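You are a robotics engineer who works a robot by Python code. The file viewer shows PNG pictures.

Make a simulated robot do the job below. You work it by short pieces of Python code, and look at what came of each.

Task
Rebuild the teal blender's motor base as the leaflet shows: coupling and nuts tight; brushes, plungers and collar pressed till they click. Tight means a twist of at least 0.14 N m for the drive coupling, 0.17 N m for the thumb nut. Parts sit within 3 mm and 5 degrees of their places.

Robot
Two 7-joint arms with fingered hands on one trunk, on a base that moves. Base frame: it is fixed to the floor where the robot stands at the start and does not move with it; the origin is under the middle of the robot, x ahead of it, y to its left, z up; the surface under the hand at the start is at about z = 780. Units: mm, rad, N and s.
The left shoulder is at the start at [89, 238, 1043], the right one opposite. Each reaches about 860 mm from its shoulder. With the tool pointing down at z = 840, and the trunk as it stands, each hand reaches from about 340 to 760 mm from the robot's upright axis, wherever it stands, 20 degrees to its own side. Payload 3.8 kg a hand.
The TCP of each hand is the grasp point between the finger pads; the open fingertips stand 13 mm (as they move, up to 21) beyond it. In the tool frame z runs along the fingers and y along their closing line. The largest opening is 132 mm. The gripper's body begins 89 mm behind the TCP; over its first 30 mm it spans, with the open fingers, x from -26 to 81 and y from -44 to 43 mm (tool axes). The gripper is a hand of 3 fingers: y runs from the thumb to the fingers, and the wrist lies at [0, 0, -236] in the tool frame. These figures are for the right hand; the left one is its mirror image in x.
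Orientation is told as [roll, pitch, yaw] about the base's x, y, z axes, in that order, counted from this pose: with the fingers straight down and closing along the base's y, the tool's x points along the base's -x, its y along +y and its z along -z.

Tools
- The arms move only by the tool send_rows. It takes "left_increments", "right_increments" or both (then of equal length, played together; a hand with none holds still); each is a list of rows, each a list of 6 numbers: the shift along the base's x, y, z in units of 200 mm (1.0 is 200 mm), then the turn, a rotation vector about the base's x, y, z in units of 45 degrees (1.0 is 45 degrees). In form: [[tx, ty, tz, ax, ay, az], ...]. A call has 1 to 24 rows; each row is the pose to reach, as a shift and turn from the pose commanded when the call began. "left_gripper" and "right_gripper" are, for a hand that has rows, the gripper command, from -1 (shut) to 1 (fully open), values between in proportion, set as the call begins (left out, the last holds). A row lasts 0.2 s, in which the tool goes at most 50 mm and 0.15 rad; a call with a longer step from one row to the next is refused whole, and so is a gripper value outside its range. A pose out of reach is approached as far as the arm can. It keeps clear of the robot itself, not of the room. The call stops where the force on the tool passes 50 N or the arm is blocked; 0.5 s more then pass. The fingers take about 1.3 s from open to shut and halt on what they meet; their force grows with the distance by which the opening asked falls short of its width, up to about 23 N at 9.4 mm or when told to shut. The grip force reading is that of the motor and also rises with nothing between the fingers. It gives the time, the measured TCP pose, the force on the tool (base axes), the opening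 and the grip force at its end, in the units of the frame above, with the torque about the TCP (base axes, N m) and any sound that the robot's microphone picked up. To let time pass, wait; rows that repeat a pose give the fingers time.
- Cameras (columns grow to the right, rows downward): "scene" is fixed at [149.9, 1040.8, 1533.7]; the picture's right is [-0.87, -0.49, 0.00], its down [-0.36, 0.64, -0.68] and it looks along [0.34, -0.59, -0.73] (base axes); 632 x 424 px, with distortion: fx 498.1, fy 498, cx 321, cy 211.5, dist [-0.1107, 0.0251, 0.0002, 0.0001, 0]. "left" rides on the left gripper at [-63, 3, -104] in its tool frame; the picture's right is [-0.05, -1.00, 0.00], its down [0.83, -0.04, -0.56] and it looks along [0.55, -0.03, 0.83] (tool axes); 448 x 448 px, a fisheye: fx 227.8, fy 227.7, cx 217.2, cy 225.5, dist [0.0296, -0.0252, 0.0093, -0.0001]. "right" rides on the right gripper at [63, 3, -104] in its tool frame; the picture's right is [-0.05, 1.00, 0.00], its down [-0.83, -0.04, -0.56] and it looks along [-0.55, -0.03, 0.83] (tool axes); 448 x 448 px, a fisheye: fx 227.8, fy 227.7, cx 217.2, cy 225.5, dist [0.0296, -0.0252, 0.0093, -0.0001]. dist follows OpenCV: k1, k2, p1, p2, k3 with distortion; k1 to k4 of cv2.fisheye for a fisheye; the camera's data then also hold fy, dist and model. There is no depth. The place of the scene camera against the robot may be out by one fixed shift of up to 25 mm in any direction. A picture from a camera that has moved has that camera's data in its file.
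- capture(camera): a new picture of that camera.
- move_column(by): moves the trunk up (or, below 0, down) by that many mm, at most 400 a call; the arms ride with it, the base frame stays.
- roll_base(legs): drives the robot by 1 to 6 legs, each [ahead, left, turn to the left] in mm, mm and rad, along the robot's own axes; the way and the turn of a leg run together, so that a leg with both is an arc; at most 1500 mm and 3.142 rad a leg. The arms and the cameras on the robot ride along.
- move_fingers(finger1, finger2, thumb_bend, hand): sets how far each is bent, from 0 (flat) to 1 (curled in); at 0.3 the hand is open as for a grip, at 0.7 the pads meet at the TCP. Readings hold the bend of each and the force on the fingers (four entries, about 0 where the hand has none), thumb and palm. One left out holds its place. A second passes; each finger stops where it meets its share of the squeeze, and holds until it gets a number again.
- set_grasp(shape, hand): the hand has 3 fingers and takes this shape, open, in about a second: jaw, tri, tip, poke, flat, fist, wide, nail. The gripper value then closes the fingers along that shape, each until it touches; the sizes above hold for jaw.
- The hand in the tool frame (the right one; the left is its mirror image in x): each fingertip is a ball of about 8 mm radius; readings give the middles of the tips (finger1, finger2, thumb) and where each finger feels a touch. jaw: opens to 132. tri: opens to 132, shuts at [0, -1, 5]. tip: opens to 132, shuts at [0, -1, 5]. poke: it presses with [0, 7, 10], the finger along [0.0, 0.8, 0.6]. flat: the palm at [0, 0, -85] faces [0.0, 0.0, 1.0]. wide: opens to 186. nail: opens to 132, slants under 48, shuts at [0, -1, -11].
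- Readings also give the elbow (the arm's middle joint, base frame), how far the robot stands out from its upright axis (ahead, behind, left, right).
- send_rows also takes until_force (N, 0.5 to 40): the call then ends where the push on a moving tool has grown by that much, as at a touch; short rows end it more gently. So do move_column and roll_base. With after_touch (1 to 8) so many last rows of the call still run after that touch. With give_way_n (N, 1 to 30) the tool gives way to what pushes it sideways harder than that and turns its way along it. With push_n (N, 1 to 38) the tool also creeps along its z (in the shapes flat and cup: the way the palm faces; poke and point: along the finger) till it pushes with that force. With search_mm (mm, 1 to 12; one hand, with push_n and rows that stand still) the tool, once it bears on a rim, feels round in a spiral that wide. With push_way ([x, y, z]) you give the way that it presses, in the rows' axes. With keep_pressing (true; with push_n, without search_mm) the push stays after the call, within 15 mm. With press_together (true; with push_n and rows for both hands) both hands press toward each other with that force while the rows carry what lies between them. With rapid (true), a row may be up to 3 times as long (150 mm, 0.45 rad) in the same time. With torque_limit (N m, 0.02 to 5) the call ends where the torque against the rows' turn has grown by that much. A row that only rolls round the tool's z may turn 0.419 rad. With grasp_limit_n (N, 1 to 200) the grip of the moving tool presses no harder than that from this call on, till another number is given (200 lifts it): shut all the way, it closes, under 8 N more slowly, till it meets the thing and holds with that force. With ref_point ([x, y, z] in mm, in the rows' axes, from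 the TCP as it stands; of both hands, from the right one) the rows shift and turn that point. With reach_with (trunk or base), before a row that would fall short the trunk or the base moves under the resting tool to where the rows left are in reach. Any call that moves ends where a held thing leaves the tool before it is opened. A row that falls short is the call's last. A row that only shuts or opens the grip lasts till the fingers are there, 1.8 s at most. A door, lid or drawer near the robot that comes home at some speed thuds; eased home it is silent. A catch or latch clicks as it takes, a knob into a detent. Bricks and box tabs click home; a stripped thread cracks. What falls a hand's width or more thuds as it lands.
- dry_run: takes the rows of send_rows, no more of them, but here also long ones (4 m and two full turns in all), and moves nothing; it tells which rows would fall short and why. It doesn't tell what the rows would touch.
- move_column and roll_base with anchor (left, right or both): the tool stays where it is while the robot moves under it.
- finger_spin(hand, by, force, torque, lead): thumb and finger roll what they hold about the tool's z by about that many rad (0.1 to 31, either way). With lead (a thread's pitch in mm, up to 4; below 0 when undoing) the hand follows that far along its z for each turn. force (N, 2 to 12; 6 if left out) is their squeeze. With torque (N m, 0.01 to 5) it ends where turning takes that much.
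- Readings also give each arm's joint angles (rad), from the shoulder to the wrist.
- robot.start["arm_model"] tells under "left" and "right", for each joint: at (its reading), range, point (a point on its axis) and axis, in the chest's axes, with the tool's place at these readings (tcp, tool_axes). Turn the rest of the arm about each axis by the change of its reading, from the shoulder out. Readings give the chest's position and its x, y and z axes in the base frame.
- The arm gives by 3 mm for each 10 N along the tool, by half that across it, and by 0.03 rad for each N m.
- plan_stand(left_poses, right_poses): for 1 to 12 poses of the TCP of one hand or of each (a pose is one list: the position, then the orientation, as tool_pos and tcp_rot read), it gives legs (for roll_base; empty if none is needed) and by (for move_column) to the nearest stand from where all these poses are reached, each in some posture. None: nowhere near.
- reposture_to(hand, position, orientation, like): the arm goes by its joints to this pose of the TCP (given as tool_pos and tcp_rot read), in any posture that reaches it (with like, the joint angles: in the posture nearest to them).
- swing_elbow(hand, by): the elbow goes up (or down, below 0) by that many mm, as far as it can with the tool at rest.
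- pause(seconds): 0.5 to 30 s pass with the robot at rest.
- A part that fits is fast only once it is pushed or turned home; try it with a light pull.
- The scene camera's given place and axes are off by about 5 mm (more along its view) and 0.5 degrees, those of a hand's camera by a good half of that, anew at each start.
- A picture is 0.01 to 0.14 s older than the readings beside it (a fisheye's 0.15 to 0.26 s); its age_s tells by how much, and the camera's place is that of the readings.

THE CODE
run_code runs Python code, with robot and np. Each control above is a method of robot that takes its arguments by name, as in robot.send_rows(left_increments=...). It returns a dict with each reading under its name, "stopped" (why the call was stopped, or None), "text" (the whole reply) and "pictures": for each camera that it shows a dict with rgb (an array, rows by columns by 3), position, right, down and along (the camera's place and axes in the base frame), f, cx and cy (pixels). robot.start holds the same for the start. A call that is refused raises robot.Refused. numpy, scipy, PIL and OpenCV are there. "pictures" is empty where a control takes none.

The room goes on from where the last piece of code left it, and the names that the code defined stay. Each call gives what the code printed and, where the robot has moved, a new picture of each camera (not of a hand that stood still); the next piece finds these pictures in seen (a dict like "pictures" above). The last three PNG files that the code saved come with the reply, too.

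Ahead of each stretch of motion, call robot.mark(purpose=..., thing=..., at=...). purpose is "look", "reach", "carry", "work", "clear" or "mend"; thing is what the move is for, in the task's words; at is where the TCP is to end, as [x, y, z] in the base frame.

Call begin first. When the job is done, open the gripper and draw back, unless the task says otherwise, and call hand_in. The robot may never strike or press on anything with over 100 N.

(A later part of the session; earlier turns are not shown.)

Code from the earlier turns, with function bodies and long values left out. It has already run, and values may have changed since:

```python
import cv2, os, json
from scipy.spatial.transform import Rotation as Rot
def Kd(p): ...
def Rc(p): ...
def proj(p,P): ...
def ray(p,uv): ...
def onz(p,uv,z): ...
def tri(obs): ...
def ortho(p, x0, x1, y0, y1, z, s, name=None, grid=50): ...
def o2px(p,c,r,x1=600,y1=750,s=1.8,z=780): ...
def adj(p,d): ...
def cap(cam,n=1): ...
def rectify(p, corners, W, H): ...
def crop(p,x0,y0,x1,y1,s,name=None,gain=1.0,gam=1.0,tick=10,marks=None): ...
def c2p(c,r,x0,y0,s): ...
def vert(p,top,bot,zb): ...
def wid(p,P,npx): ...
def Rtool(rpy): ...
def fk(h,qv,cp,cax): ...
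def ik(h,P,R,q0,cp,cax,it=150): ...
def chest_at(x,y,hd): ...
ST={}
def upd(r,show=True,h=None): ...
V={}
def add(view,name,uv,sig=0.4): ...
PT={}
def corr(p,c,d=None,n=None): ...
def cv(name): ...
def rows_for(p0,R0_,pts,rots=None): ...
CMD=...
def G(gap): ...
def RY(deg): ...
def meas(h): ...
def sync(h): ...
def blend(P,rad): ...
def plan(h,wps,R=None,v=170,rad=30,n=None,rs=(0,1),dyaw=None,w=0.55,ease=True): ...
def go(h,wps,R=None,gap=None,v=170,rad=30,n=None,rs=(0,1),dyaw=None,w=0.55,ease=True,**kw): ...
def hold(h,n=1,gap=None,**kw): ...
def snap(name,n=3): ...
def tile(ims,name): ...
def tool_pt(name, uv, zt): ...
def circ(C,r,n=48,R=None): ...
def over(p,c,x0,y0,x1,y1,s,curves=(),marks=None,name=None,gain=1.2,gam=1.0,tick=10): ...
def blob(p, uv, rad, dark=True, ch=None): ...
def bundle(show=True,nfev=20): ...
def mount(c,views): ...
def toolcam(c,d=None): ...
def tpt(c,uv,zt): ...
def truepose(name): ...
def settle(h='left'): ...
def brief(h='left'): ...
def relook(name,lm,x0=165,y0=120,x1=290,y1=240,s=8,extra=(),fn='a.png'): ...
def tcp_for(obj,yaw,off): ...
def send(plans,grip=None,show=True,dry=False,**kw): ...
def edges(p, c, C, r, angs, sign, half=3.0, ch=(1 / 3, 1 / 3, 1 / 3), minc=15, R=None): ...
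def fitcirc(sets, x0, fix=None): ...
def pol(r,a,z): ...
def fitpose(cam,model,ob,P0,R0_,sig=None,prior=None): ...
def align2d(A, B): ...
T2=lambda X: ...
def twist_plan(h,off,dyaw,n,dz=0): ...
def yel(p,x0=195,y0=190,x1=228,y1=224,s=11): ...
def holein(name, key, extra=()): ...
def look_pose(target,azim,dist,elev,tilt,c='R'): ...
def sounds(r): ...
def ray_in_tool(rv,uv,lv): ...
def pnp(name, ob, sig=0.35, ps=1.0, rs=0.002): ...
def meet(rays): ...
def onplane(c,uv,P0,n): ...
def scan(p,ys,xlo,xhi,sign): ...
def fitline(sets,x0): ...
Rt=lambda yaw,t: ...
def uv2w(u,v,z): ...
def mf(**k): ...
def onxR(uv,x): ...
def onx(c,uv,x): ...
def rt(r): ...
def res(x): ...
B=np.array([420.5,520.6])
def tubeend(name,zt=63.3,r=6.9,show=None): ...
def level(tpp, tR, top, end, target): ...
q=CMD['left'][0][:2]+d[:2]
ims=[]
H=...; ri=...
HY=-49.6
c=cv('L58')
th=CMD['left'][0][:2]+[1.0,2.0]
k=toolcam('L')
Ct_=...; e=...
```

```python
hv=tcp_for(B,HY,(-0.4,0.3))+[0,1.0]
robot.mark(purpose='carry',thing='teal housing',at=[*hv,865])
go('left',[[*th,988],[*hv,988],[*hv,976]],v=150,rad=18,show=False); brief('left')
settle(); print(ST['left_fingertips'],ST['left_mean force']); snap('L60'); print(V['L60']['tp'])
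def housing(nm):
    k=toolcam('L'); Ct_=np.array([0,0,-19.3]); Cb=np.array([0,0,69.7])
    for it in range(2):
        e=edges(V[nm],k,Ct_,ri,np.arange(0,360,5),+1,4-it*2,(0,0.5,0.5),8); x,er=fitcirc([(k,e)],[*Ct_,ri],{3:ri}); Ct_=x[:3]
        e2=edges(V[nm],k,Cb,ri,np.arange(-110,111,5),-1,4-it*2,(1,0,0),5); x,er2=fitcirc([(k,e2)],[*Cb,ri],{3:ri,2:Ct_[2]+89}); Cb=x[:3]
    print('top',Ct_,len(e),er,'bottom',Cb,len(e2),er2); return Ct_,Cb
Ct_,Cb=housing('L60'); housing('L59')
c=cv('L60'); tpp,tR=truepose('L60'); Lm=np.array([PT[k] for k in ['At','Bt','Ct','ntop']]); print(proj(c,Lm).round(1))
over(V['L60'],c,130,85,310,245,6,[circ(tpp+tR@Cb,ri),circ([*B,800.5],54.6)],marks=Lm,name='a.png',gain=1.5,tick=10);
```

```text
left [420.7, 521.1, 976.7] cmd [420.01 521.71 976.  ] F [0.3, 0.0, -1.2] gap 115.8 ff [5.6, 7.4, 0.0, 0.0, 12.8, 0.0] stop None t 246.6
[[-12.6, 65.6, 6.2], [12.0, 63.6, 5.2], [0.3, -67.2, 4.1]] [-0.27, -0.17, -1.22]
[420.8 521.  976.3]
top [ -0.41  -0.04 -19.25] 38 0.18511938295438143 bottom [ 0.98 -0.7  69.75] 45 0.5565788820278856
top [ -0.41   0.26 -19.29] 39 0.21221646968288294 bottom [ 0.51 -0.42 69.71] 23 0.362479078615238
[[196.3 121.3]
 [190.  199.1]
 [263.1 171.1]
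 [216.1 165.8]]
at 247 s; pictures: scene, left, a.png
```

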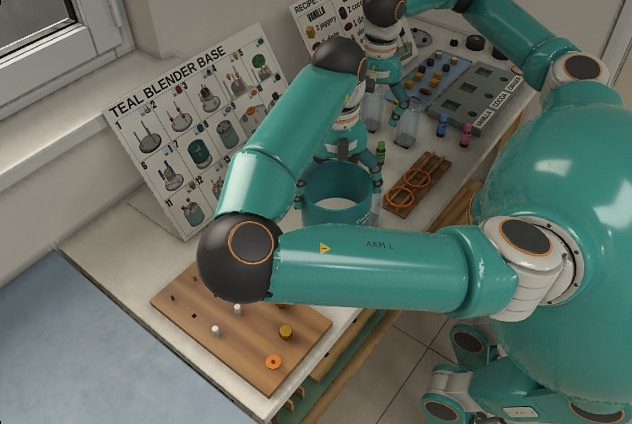

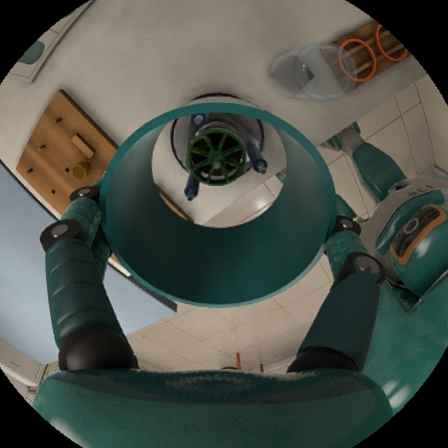

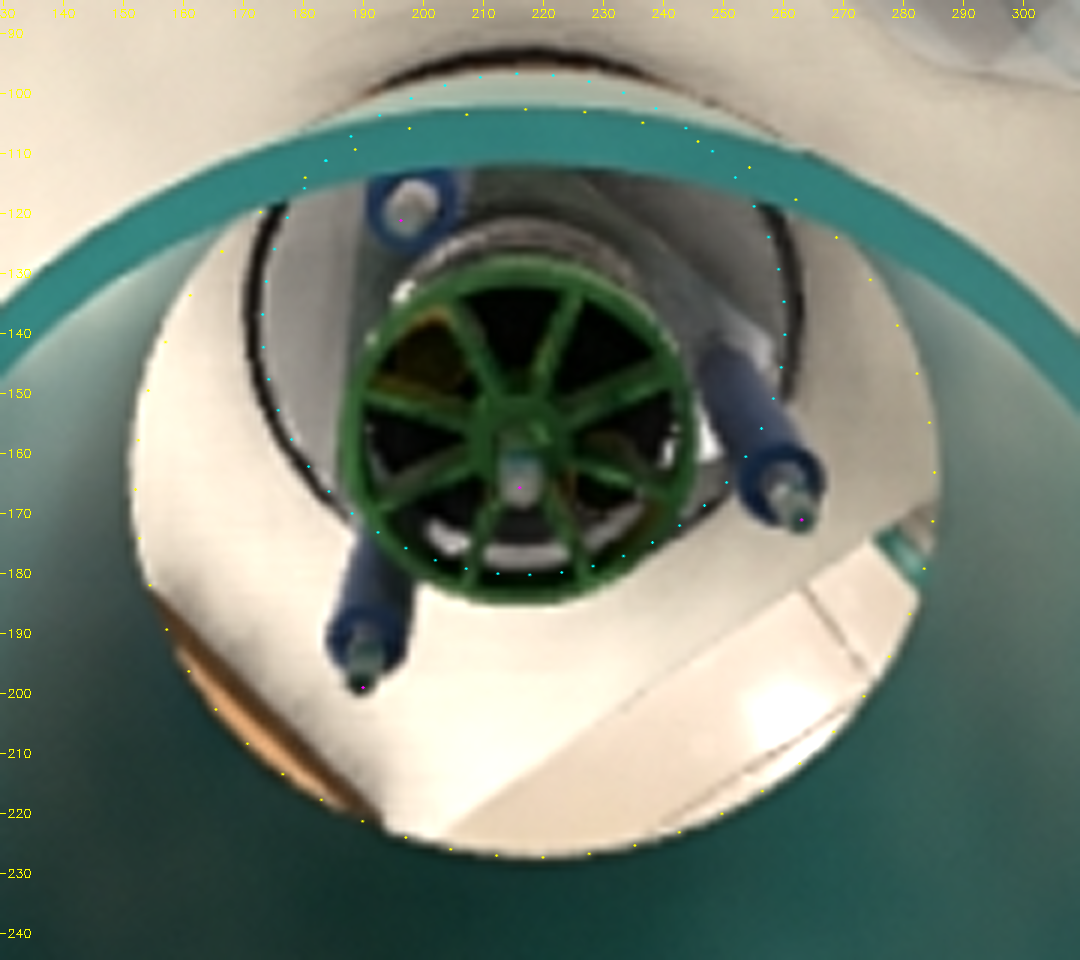

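```python
tpp,tR=pnp('L60',{'At':(197.3,120.3),'Bt':(189.7,197.8),'Ct':(263.0,170.7),'ntop':(216.1,165.5)},sig=0.5)
Cb=np.array([0.7,-0.6,69.75])
d,dR=level(tpp,tR,Ct_,Cb,[*B,795])
q=CMD['left'][0][:2]+d[:2]; Rn=dR@CMD['left'][1]
go('left',[[*q,965],[*q,876]],R=Rn,rs=(0,0.4),v=100,rad=4,show=False); brief('left')
settle(); snap('L61'); print(V['L61']['tp'],ST['left_mean force']); Ct_,Cb2=housing('L61')
c=cv('L61'); tpp,tR=truepose('L61'); print(proj(c,Lm).round(1))
over(V['L61'],c,125,85,315,300,5,[circ(tpp+tR@Cb,ri),circ([*B,800.5],54.6)],marks=Lm,name='a.png',gain=1.8,tick=10);
```

```text
L60 pnp [-0.19  0.39  0.43] [0.03 0.01 0.06] [-0.8  0.3  0.4  0.6  0.2 -0.2  0.1 -0.4]
tilt 0.88 shift [   2.02   -0.47 -112.1 ]
  left [424.1, 519.6, 876.9] cmd [422.04 521.24 876.  ] F [0.1, -0.8, -0.9] gap 115.8 ff [5.6, 7.3, 0.0, 0.1, 12.8, 0.0] stop None t 249.0
[422.4 519.1 876.2] [0.28, -0.14, -1.19]
top [ -0.37   0.29 -19.06] 56 0.2816690794230402 bottom [ 1.14 -0.09 69.94] 27 0.8862093434955324
[[179.6 160.4]
 [176.3 283.7]
 [299.6 245.5]
 [218.8 240.7]]
at 249 s; pictures: scene, left, a.png
```

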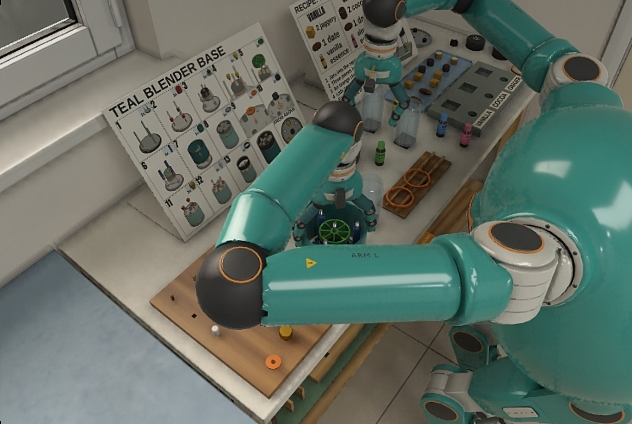

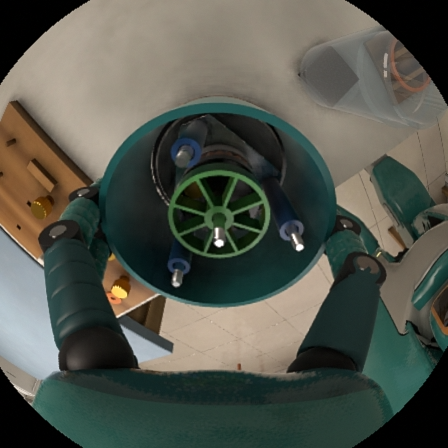

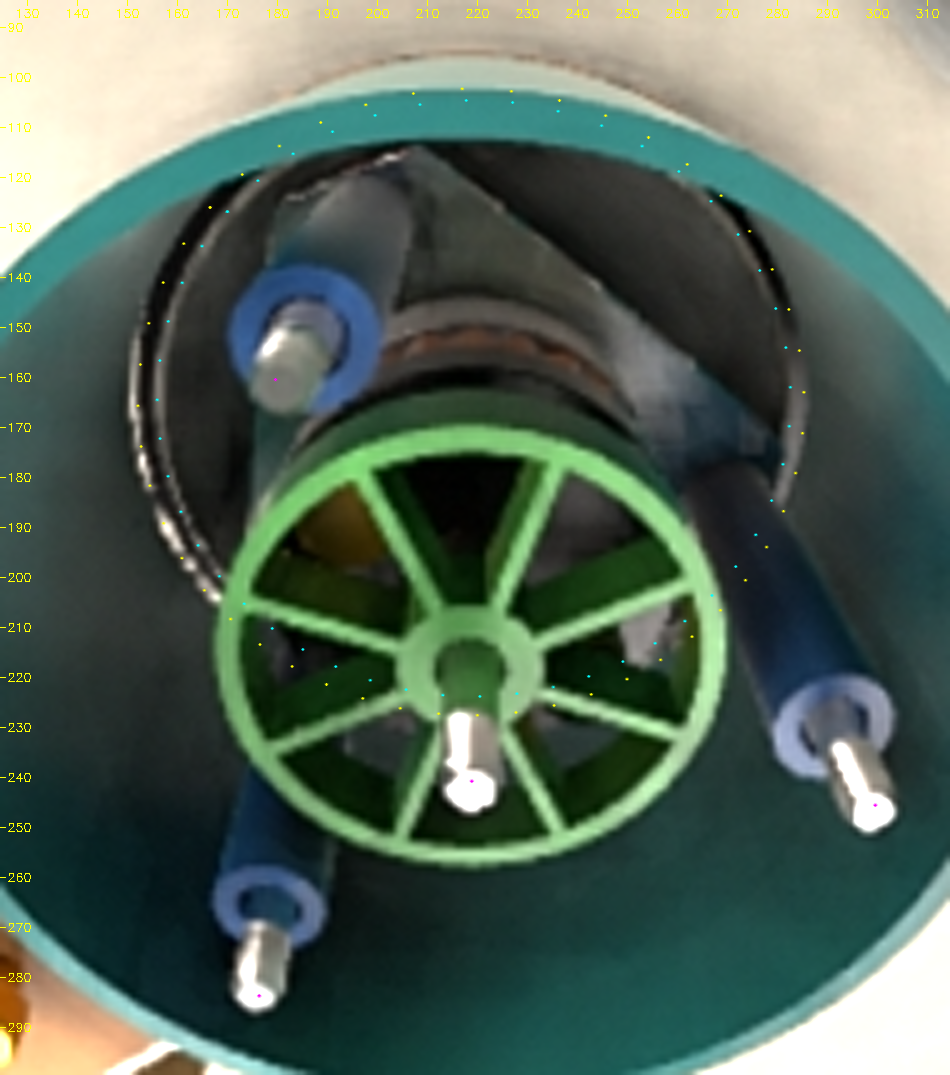

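```python
tpp,tR=pnp('L61',{'At':(180.3,162.5),'Bt':(175.5,283.8),'Ct':(299.2,246.8),'ntop':(218.5,242.3)},sig=0.5)
Cb=np.array([0.8,-0.3,69.9]); end=tpp+tR@Cb; print(tpp,end,tpp+tR@Ct_)
q=CMD['left'][0][:2]+(B-end[:2]); print(q-CMD['left'][0][:2])
go('left',[[*q,874],[*q,858]],v=25,rad=1,until_force=4,show=False); brief('left')
settle(); snap('L62'); print(V['L62']['tp'],ST['left_mean force'],ST['left_moment']); Ct_,Cb2=housing('L62')
c=cv('L62'); print(proj(c,Lm).round(1))
over(V['L62'],c,95,85,345,320,4,[circ([*B,800.5],54.6)],marks=Lm,name='a.png',gain=1.8,tick=10);
```

```text
L61 pnp [ 0.6  -0.63  0.17] [ 0.01 -0.01  0.08] [-0.5 -0.2  0.9  0.6 -0.2 -0.   0.2 -0.3]
[422.18 519.97 876.41] [422.22 519.95 806.5 ] [422.42 519.99 895.48]
[-1.72  0.65]
  left [420.8, 520.6, 863.8] cmd [420.31 521.89 863.8 ] F [0.3, 0.0, -1.0] gap 114.8 ff [4.8, 7.5, 0.0, 0.1, 12.2, 0.1] stop stopped in row 5 (left hand): the force on the tool changed by as much as was asked; the commanded pose now lies on the row's line, as far along as the tool got t 251.0
[420.8 520.7 863.8] [0.3, 0.38, -0.51] [0.03, 0.01, -0.02]
top [ -0.4    0.66 -19.53] 55 0.2202866930638154 bottom [ 0.39  1.41 69.47] 15 1.0183096026534697
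[[171.4 169.4]
 [171.4 299.2]
 [304.5 260.7]
 [216.3 256.9]]
at 252 s; pictures: scene, left, a.png
```

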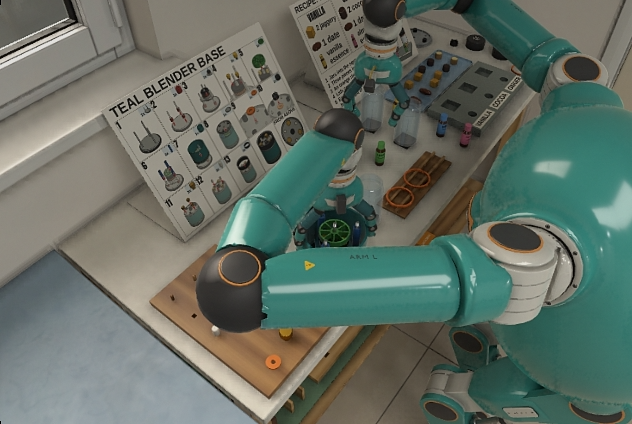

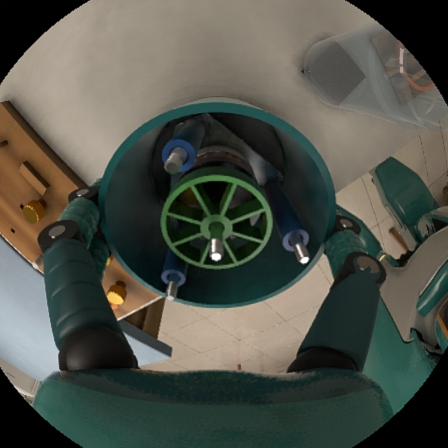

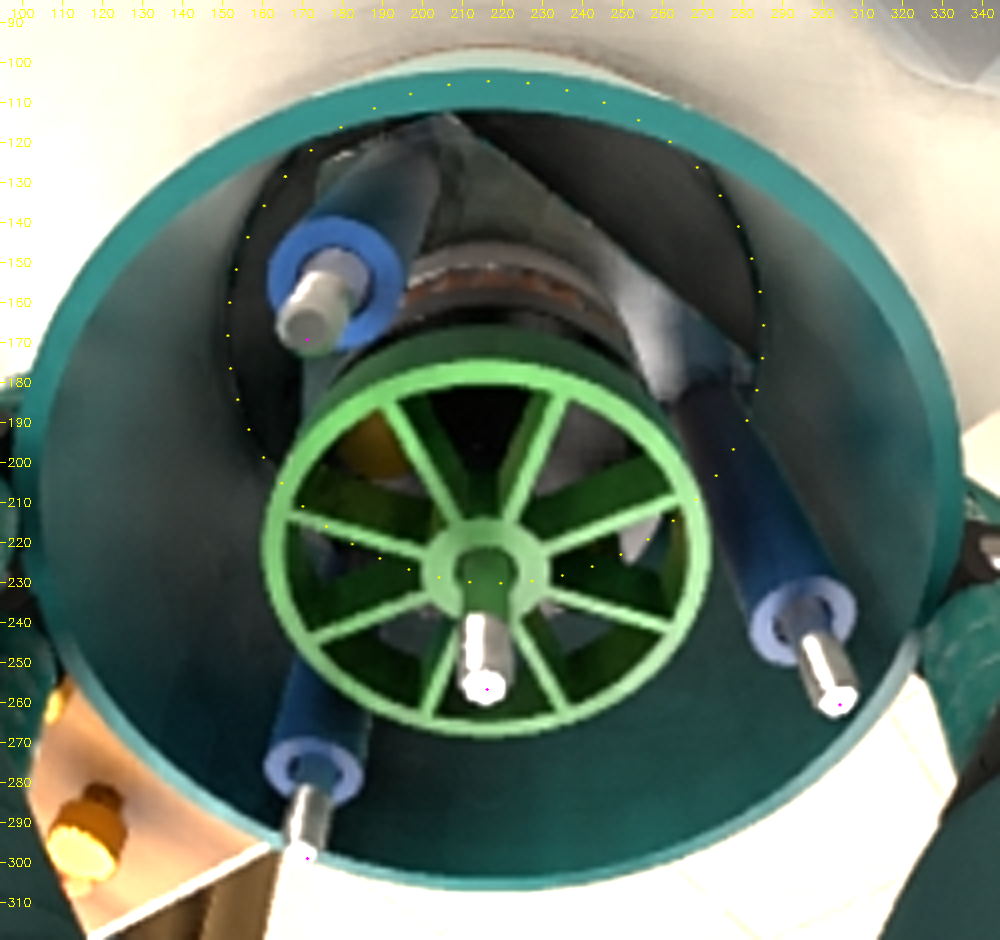

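```python
robot.mark(purpose='clear',thing='teal housing',at=[440,600,950])
hold('left',2,gap=132,show=False); brief('left')
p0=CMD['left'][0]
go('left',[[p0[0],p0[1],935],[430,690,950]],R=RY(-20),rs=(0.35,1),v=170,rad=20,show=False); brief('left')
settle(); snap('S9',6); snap('L63'); snap('R28')
crop(V['S9'],385,0,505,80,9,name='a.png',gain=1.4);
crop(V['S9'],285,195,385,295,8,name='b.png',gain=1.4);
for k in V:
    if k[0] in 'LR':
        c=cv(k); P_=np.array([612,-400,790.]); d=P_-c['position']
        if d@c['along']>0:
            u=proj(c,P_)[0]
            if 0<u[0]<448 and 0<u[1]<370 and np.hypot(u[0]-217,u[1]-225)<245: print(k,u.round(),np.linalg.norm(d).round())
```

```text
left [420.9, 520.7, 863.9] cmd [420.31 521.89 863.8 ] F [0.2, -0.2, 0.0] gap 130.7 ff [0.0, 0.0, 0.0, 0.1, 0.0, 0.0] stop None t 252.9
  left [429.2, 690.0, 950.2] cmd [430. 690. 950.] F [0.9, -0.3, -0.2] gap 130.7 ff [0.0, 0.1, 0.0, 0.0, 0.0, 0.0] stop None t 255.4
R0 [ 66. 247.] 637.0
L12 [411. 334.] 995.0
L13 [422. 357.] 975.0
L16 [419. 325.] 1014.0
L17 [428. 347.] 994.0
L18 [428. 347.] 994.0
L42 [423. 330.] 1007.0
L43 [432. 335.] 998.0
L44 [433. 337.] 997.0
L50 [364. 352.] 1013.0
at 256 s; pictures: scene, left, a.png, b.png
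```

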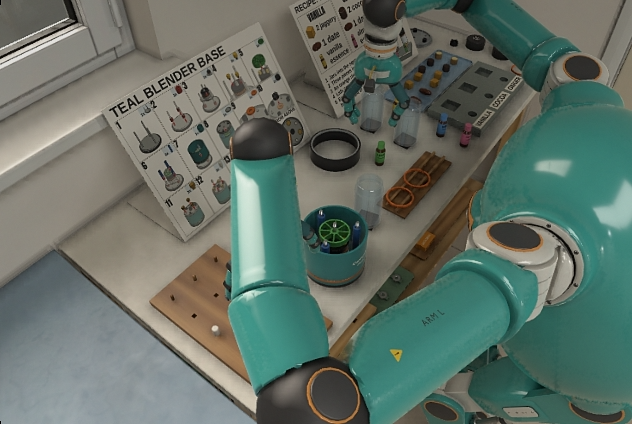

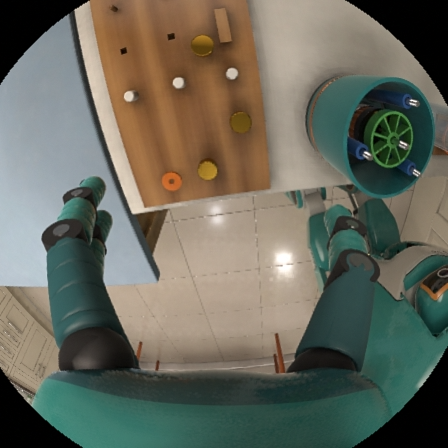

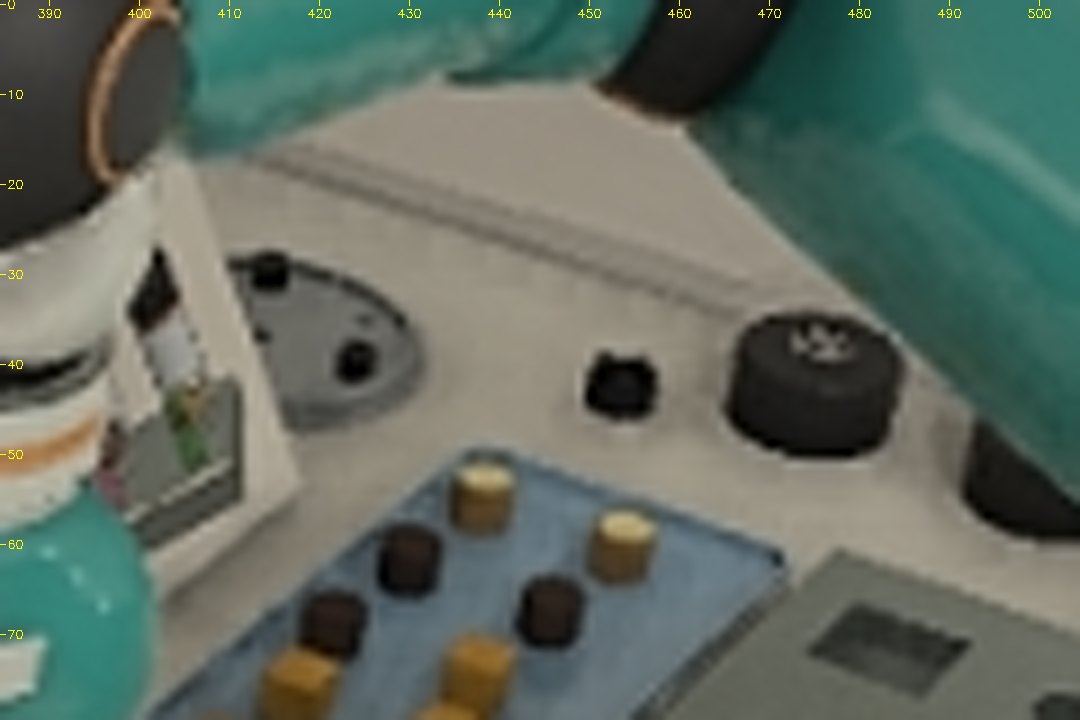

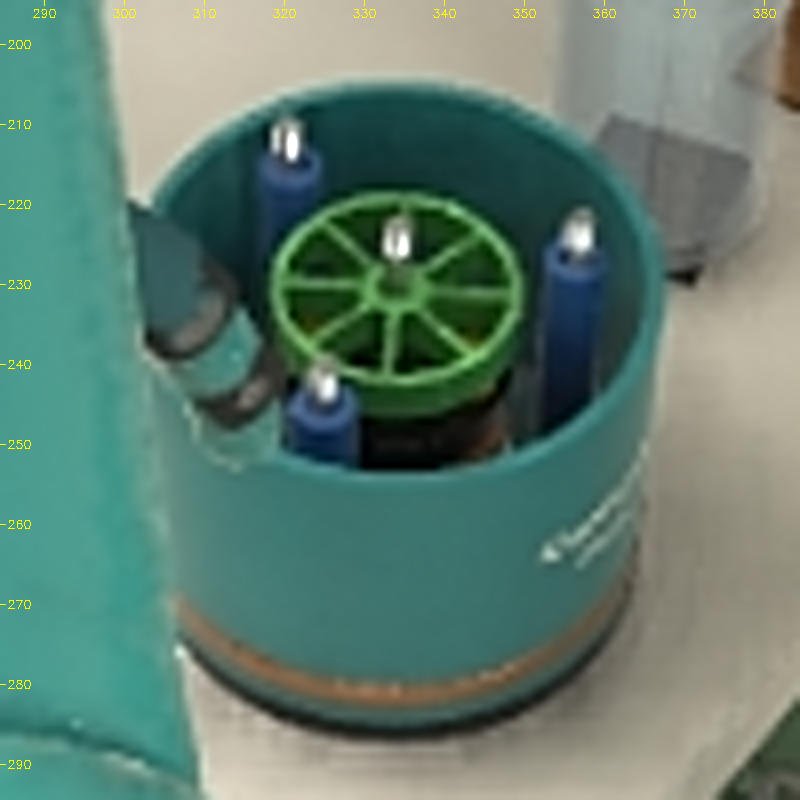

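```python
c=cv('S9')
print('card corner',onz(c,[[417.7,53.5]],781).round(), 'boss',onz(c,[[414.6,29.0],[424.0,38.6]],797).round(),'hole',onz(c,[[425,35],[413.5,36.5]],788).round())
rim=np.array([[411,28.2],[420,29],[426,31.8],[430,35.5],[431.5,40]]); print(fitcirc([(c,rim)],[610,-400,790,59],{2:790,3:59}))
print('near bottom',onz(c,[[420,47.3],[428,44.5]],781).round())
print('coupling',onz(c,[[453.6,44]],781).round(),onz(c,[[453.6,40]],797).round())
print('lids',onz(c,[[475,46],[502,55]],781).round())
print('wall',onz(c,[[412,18],[465,34.5]],781).round())
print('tray',onz(c,[[438,49.5],[472,61.5]],788).round())
print(robot.plan_stand(right_poses=[[612,-400,795,0,0,np.radians(-75)],[612,-400,900,0,0,np.radians(-75)],[420,520,900,0,0,np.radians(-75)],[508,-426,800,0,0,np.radians(-75)]])['text'])
print(robot.plan_stand(right_poses=[[612,-400,795,0,0,np.radians(-75)],[612,-400,900,0,0,np.radians(-75)]])['text'])
print(ST['stands out'],ST['robot x, y, heading'],ST['chest position'])
u=proj(cv('R0'),[612,-400,790])[0].astype(int)
crop(V['R0'],20,200,130,310,8,name='a.png',gain=1.4);
```

```text
card corner [[ 585. -319.  781.]] boss [[ 645. -437.  797.]
 [ 594. -391.  797.]] hole [[ 606. -433.  788.]
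 [ 634. -403.  788.]]
(array([ 633.41, -398.28,  790.  ,   59.  ]), np.float64(1.6822344051369842))
near bottom [[ 593. -360.  781.]
 [ 578. -391.  781.]]
coupling [[ 508. -438.  781.]] [[ 509. -433.  797.]]
lids [[ 444. -463.  781.]
 [ 353. -453.  781.]]
wall [[ 694. -542.  781.]
 [ 497. -522.  781.]]
tray [[ 535. -364.  788.]
 [ 421. -349.  788.]]
legs: [[150.0, -150.0, 0.0], [0.0, 0.0, 0.262]]
by: 0.0
legs: [[150.0, -225.0, 0.0]]
by: 0.0
[502.0, 280.0, 602.0, 461.0] [43.3, 381.7, -0.001] [83.4, 380.7, 1056.6]
at 256 s; pictures: scene, a.png
```

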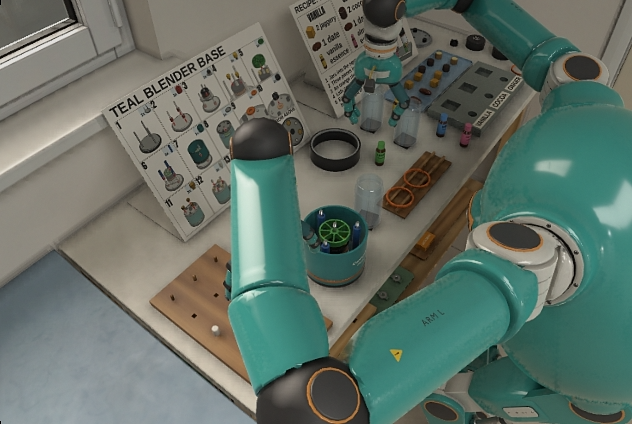

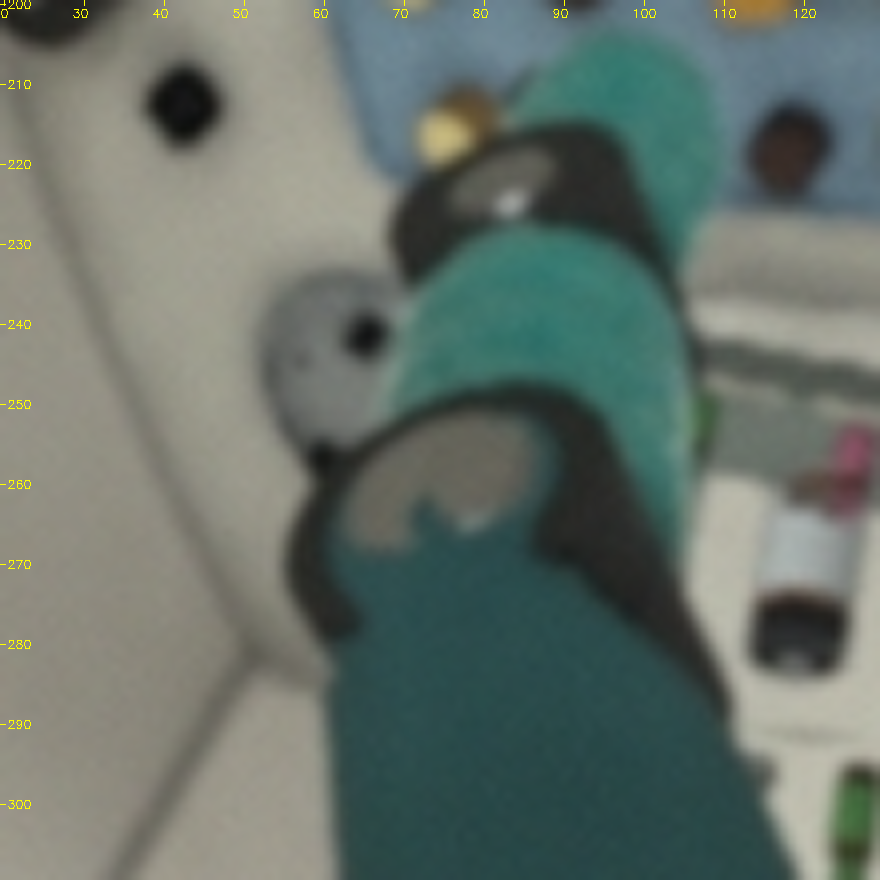

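```python
tile([crop(V['R0'],0,0,448,448,2,tick=50,gain=1.2)],'a.png'); print(V['R0']['position'],V['R0']['along'])
crop(V['S9'],400,0,632,200,4,name='b.png',gain=1.3,tick=20)
print(ST['right_elbow'],ST['right_joint angles'],CMD['right'][0])
tile([crop(V['L16'],250,200,448,400,4,tick=20,gain=1.2)],'c.png')
```

```text
[ 309.4    3.9 1171.8] [ 0.56 -0.03 -0.83]
[405.0, -14.5, 1127.2] [2.063, 1.082, -1.086, 2.021, 1.85, -1.745, 1.18] [470. 270. 950.]
at 256 s; pictures: a.png, b.png, c.png
```

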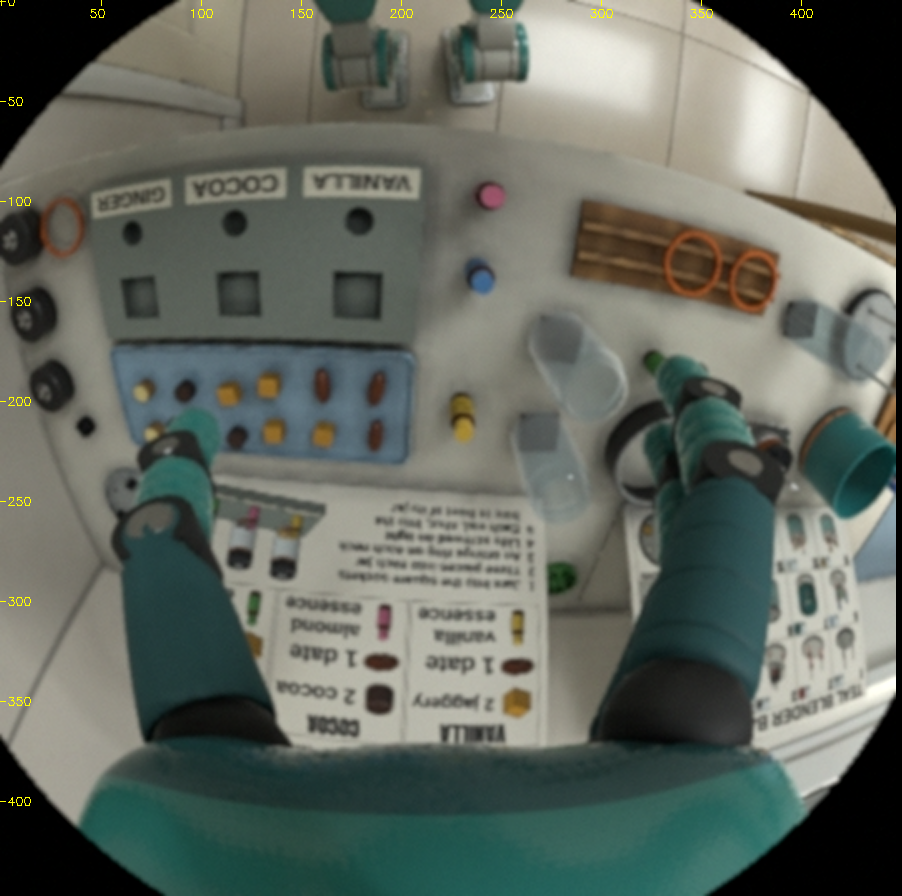

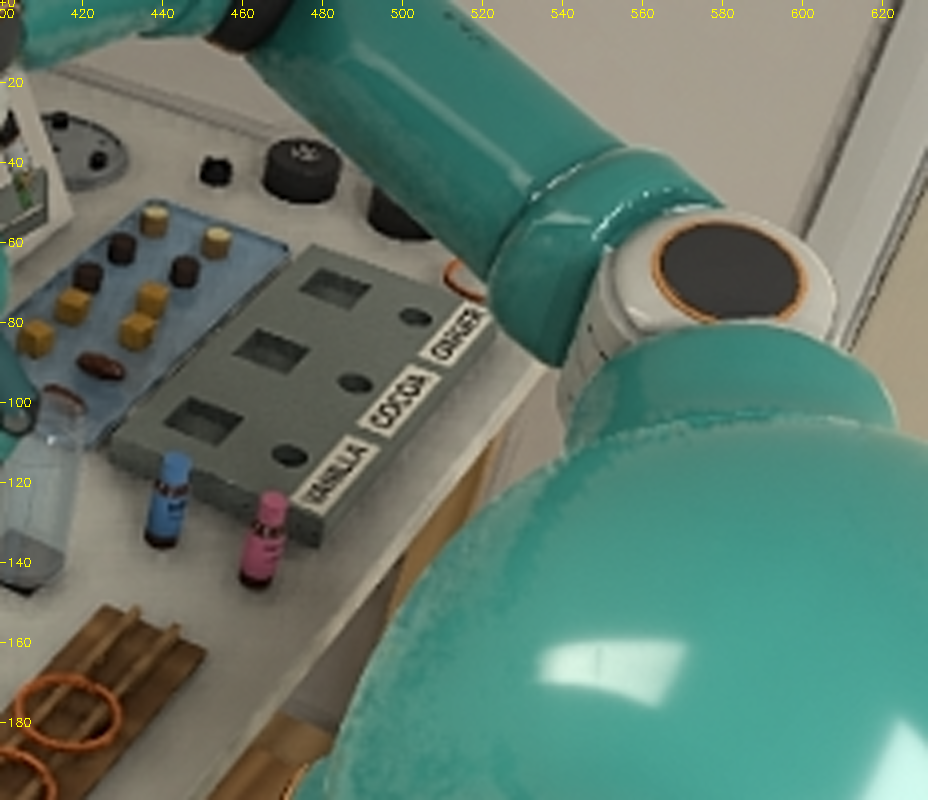

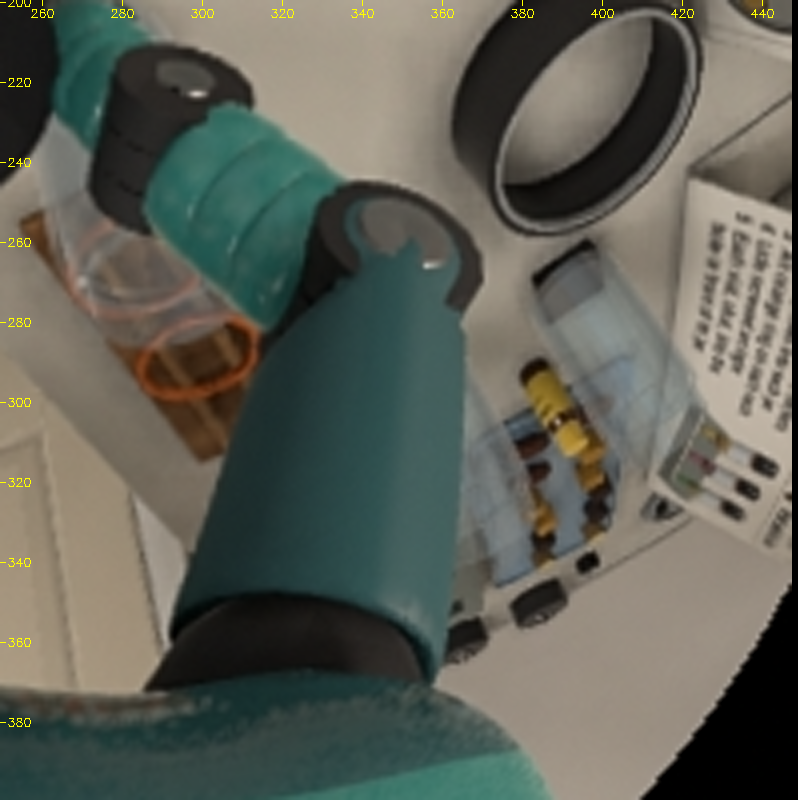

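```python
c=cv('R0'); print('toe',onz(c,[[195,53],[237,52]],30).round(),'knee',onz(c,[[178,45],[247,41]],400).round(),onz(c,[[178,45],[247,41]],300).round())
print('wall foot',onz(c,[[121,62],[121,49]],0).round(),'wall/table',onz(c,[[5,205],[25,250],[51,282]],781).round())
sh=np.array([2,-257,0]); cp=np.array(ST['chest position'])+sh; qv=np.array(ST['right_joint angles'])
path=blend([CMD['right'][0]+sh,[560,-380,930],[634,-403,900],[634,-403,795]],40)
s=np.r_[0,np.cumsum(np.linalg.norm(np.diff(path,axis=0),axis=1))]
for t in np.linspace(0,1,14):
    P_=np.array([np.interp(t*s[-1],s,path[:,k]) for k in range(3)])
    qv,e1,e2,pts,mg=ik('right',P_,RY(-74.6+12*min(1,t*1.5)),qv,cp,ST['chest axes'],it=15)
    print(P_.round(),'elbow',pts[3].round(),'wall gap',(pts[3][1]-(-522-0.113*(pts[3][0]-497))).round(),round(e1,1),round(mg,2),qv.round(2))
```

```text
toe [[113. -87.  30.]
 [118. 106.  30.]] knee [[ 142. -108.  400.]
 [ 141.  107.  400.]] [[ 121. -123.  300.]
 [ 119.  120.  300.]]
wall foot [[  92. -461.    0.]
 [  22. -455.    0.]] wall/table [[ 475. -580.  781.]
 [ 630. -592.  781.]
 [ 764. -558.  781.]]
[472.  13. 950.] elbow [ 406. -272. 1126.] wall gap 239.0 0.0 0.26 [ 2.06  1.08 -1.09  2.02  1.85 -1.75  1.17]
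[482. -30. 948.] elbow [ 383. -306. 1123.] wall gap 203.0 0.0 0.26 [ 2.01  1.2  -1.06  2.03  1.85 -1.75  1.03]
[491. -73. 946.] elbow [ 359. -334. 1121.] wall gap 172.0 0.0 0.26 [ 1.96  1.32 -1.05  2.02  1.84 -1.75  0.88]
[ 501. -116.  943.] elbow [ 334. -357. 1121.] wall gap 146.0 0.0 0.26 [ 1.91  1.42 -1.03  1.99  1.83 -1.75  0.72]
[ 511. -159.  941.] elbow [ 310. -374. 1121.] wall gap 127.0 0.0 0.27 [ 1.87  1.51 -1.03  1.94  1.82 -1.74  0.55]
[ 520. -202.  939.] elbow [ 291. -387. 1123.] wall gap 112.0 0.0 0.28 [ 1.83  1.58 -1.03  1.87  1.81 -1.72  0.38]
[ 530. -246.  937.] elbow [ 275. -394. 1124.] wall gap 102.0 0.0 0.29 [ 1.79  1.63 -1.03  1.78  1.8  -1.71  0.21]
[ 540. -289.  935.] elbow [ 266. -399. 1124.] wall gap 97.0 0.0 0.3 [ 1.76  1.66 -1.04  1.68  1.78 -1.71  0.04]
[ 549. -332.  932.] elbow [ 262. -401. 1124.] wall gap 94.0 0.0 0.3 [ 1.74  1.68 -1.05  1.55  1.76 -1.7  -0.13]
[ 566. -372.  927.] elbow [ 271. -398. 1118.] wall gap 99.0 0.0 0.3 [ 1.74  1.64 -1.07  1.37  1.73 -1.71 -0.29]
[ 601. -393.  913.] elbow [ 306. -381. 1105.] wall gap 120.0 0.0 0.29 [ 1.76  1.52 -1.09  1.13  1.66 -1.71 -0.42]
[ 630. -402.  883.] elbow [ 336. -361. 1089.] wall gap 142.0 0.0 0.34 [ 1.76  1.4  -1.11  0.94  1.61 -1.67 -0.52]
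[ 634. -403.  839.] elbow [ 338. -361. 1071.] wall gap 143.0 0.0 0.43 [ 1.68  1.37 -1.12  0.93  1.62 -1.58 -0.52]
[ 634. -403.  795.] elbow [ 339. -361. 1053.] wall gap 143.0 0.0 0.51 [ 1.61  1.34 -1.13  0.92  1.63 -1.49 -0.52]
at 256 s; pictures: none, as the robot has not moved
```

```python
robot.mark(purpose='reach',thing='top plate',at=[634,-403,797])
b0=np.array(ST['robot x, y, heading'])
r=upd(robot.roll_base(legs=[[2,-245,0]]),False); print(r['stopped'],r['robot x, y, heading'],r['right_tool_pos'],r['left_tool_pos'],r['stands out'])
def rode(b0):
    b1=np.array(ST['robot x, y, heading']); Rz=Rot.from_euler('z',b1[2]-b0[2]).as_matrix()
    for h in CMD: CMD[h]=[Rz@(CMD[h][0]-[b0[0],b0[1],0])+[b1[0],b1[1],0],Rz@CMD[h][1]]
rode(b0); print(CMD['right'][0],CMD['left'][0])
go('right',[[550,-340,935],[590,-395,895]],R=RY(-65),v=220,rad=50,show=False); brief('right'); print(ST['right_elbow'],ST['stands out'])
settle(); snap('R29')
crop(V['R29'],100,60,400,360,3,name='a.png',gain=1.3,tick=20);
```

```text
None [41.0, 134.1, 0.001] [471.3, 26.2, 949.8] [430.6, 444.2, 948.7] [502.0, 280.0, 601.0, 462.0]
[467.92  23.25 950.  ] [427.08 443.17 950.  ]
  right [592.4, -392.6, 895.5] cmd [ 590. -395.  895.] F [0.3, 0.0, 0.0] gap 59.4 ff [0.0, 0.1, 0.0, 0.1, 0.0, 0.1] stop None t 261.7
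[297.5, -375.1, 1102.3] [623.0, 280.0, 602.0, 590.0]
at 262 s; pictures: scene, right, left, a.png
```

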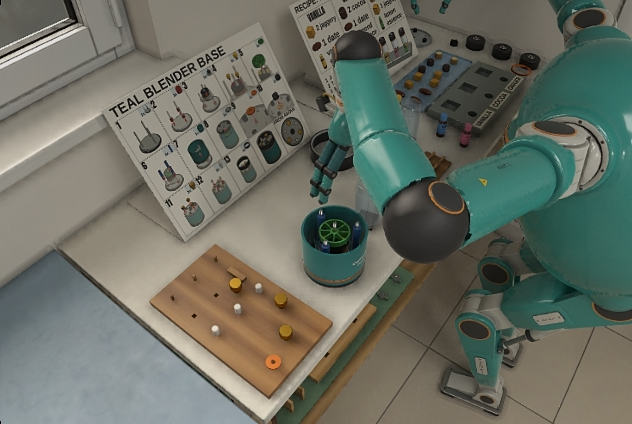

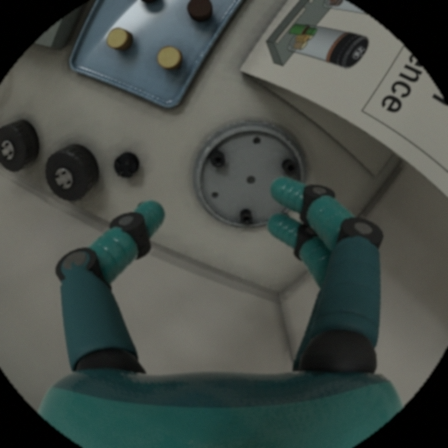

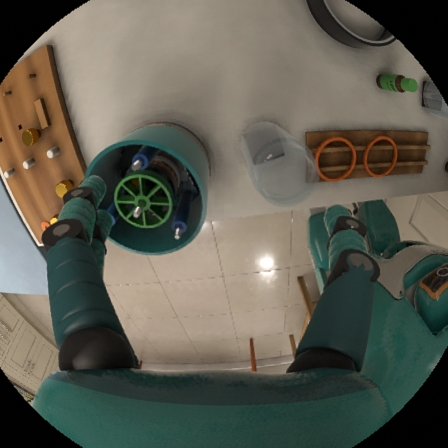

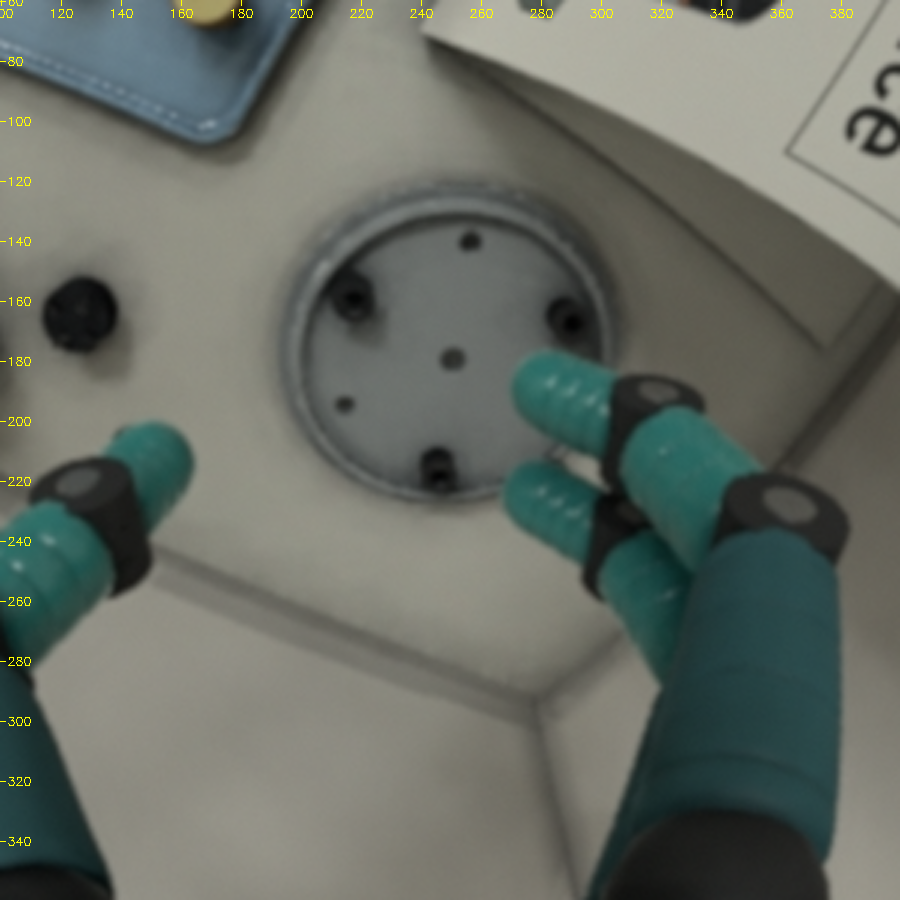

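```python
snap('R29',10); snap('S10',6)
p=V['R29']; im=p['flt'][110:240,180:320]; im=cv2.resize(im,None,fx=7,fy=7,interpolation=cv2.INTER_CUBIC); bl=cv2.GaussianBlur(im,(0,0),9)
q_=dict(p); q_['flt']=p['flt']+1.2*(p['flt']-cv2.GaussianBlur(p['flt'],(0,0),1.5))
crop(q_,180,110,320,240,7,name='a.png',gain=1.7)
crop(V['S10'],400,15,470,60,14,name='b.png',gain=1.5,tick=5)
crop(q_,100,135,155,195,12,name='c.png',gain=3,gam=0.7);
```

```text
at 262 s; pictures: a.png, b.png, c.png
```

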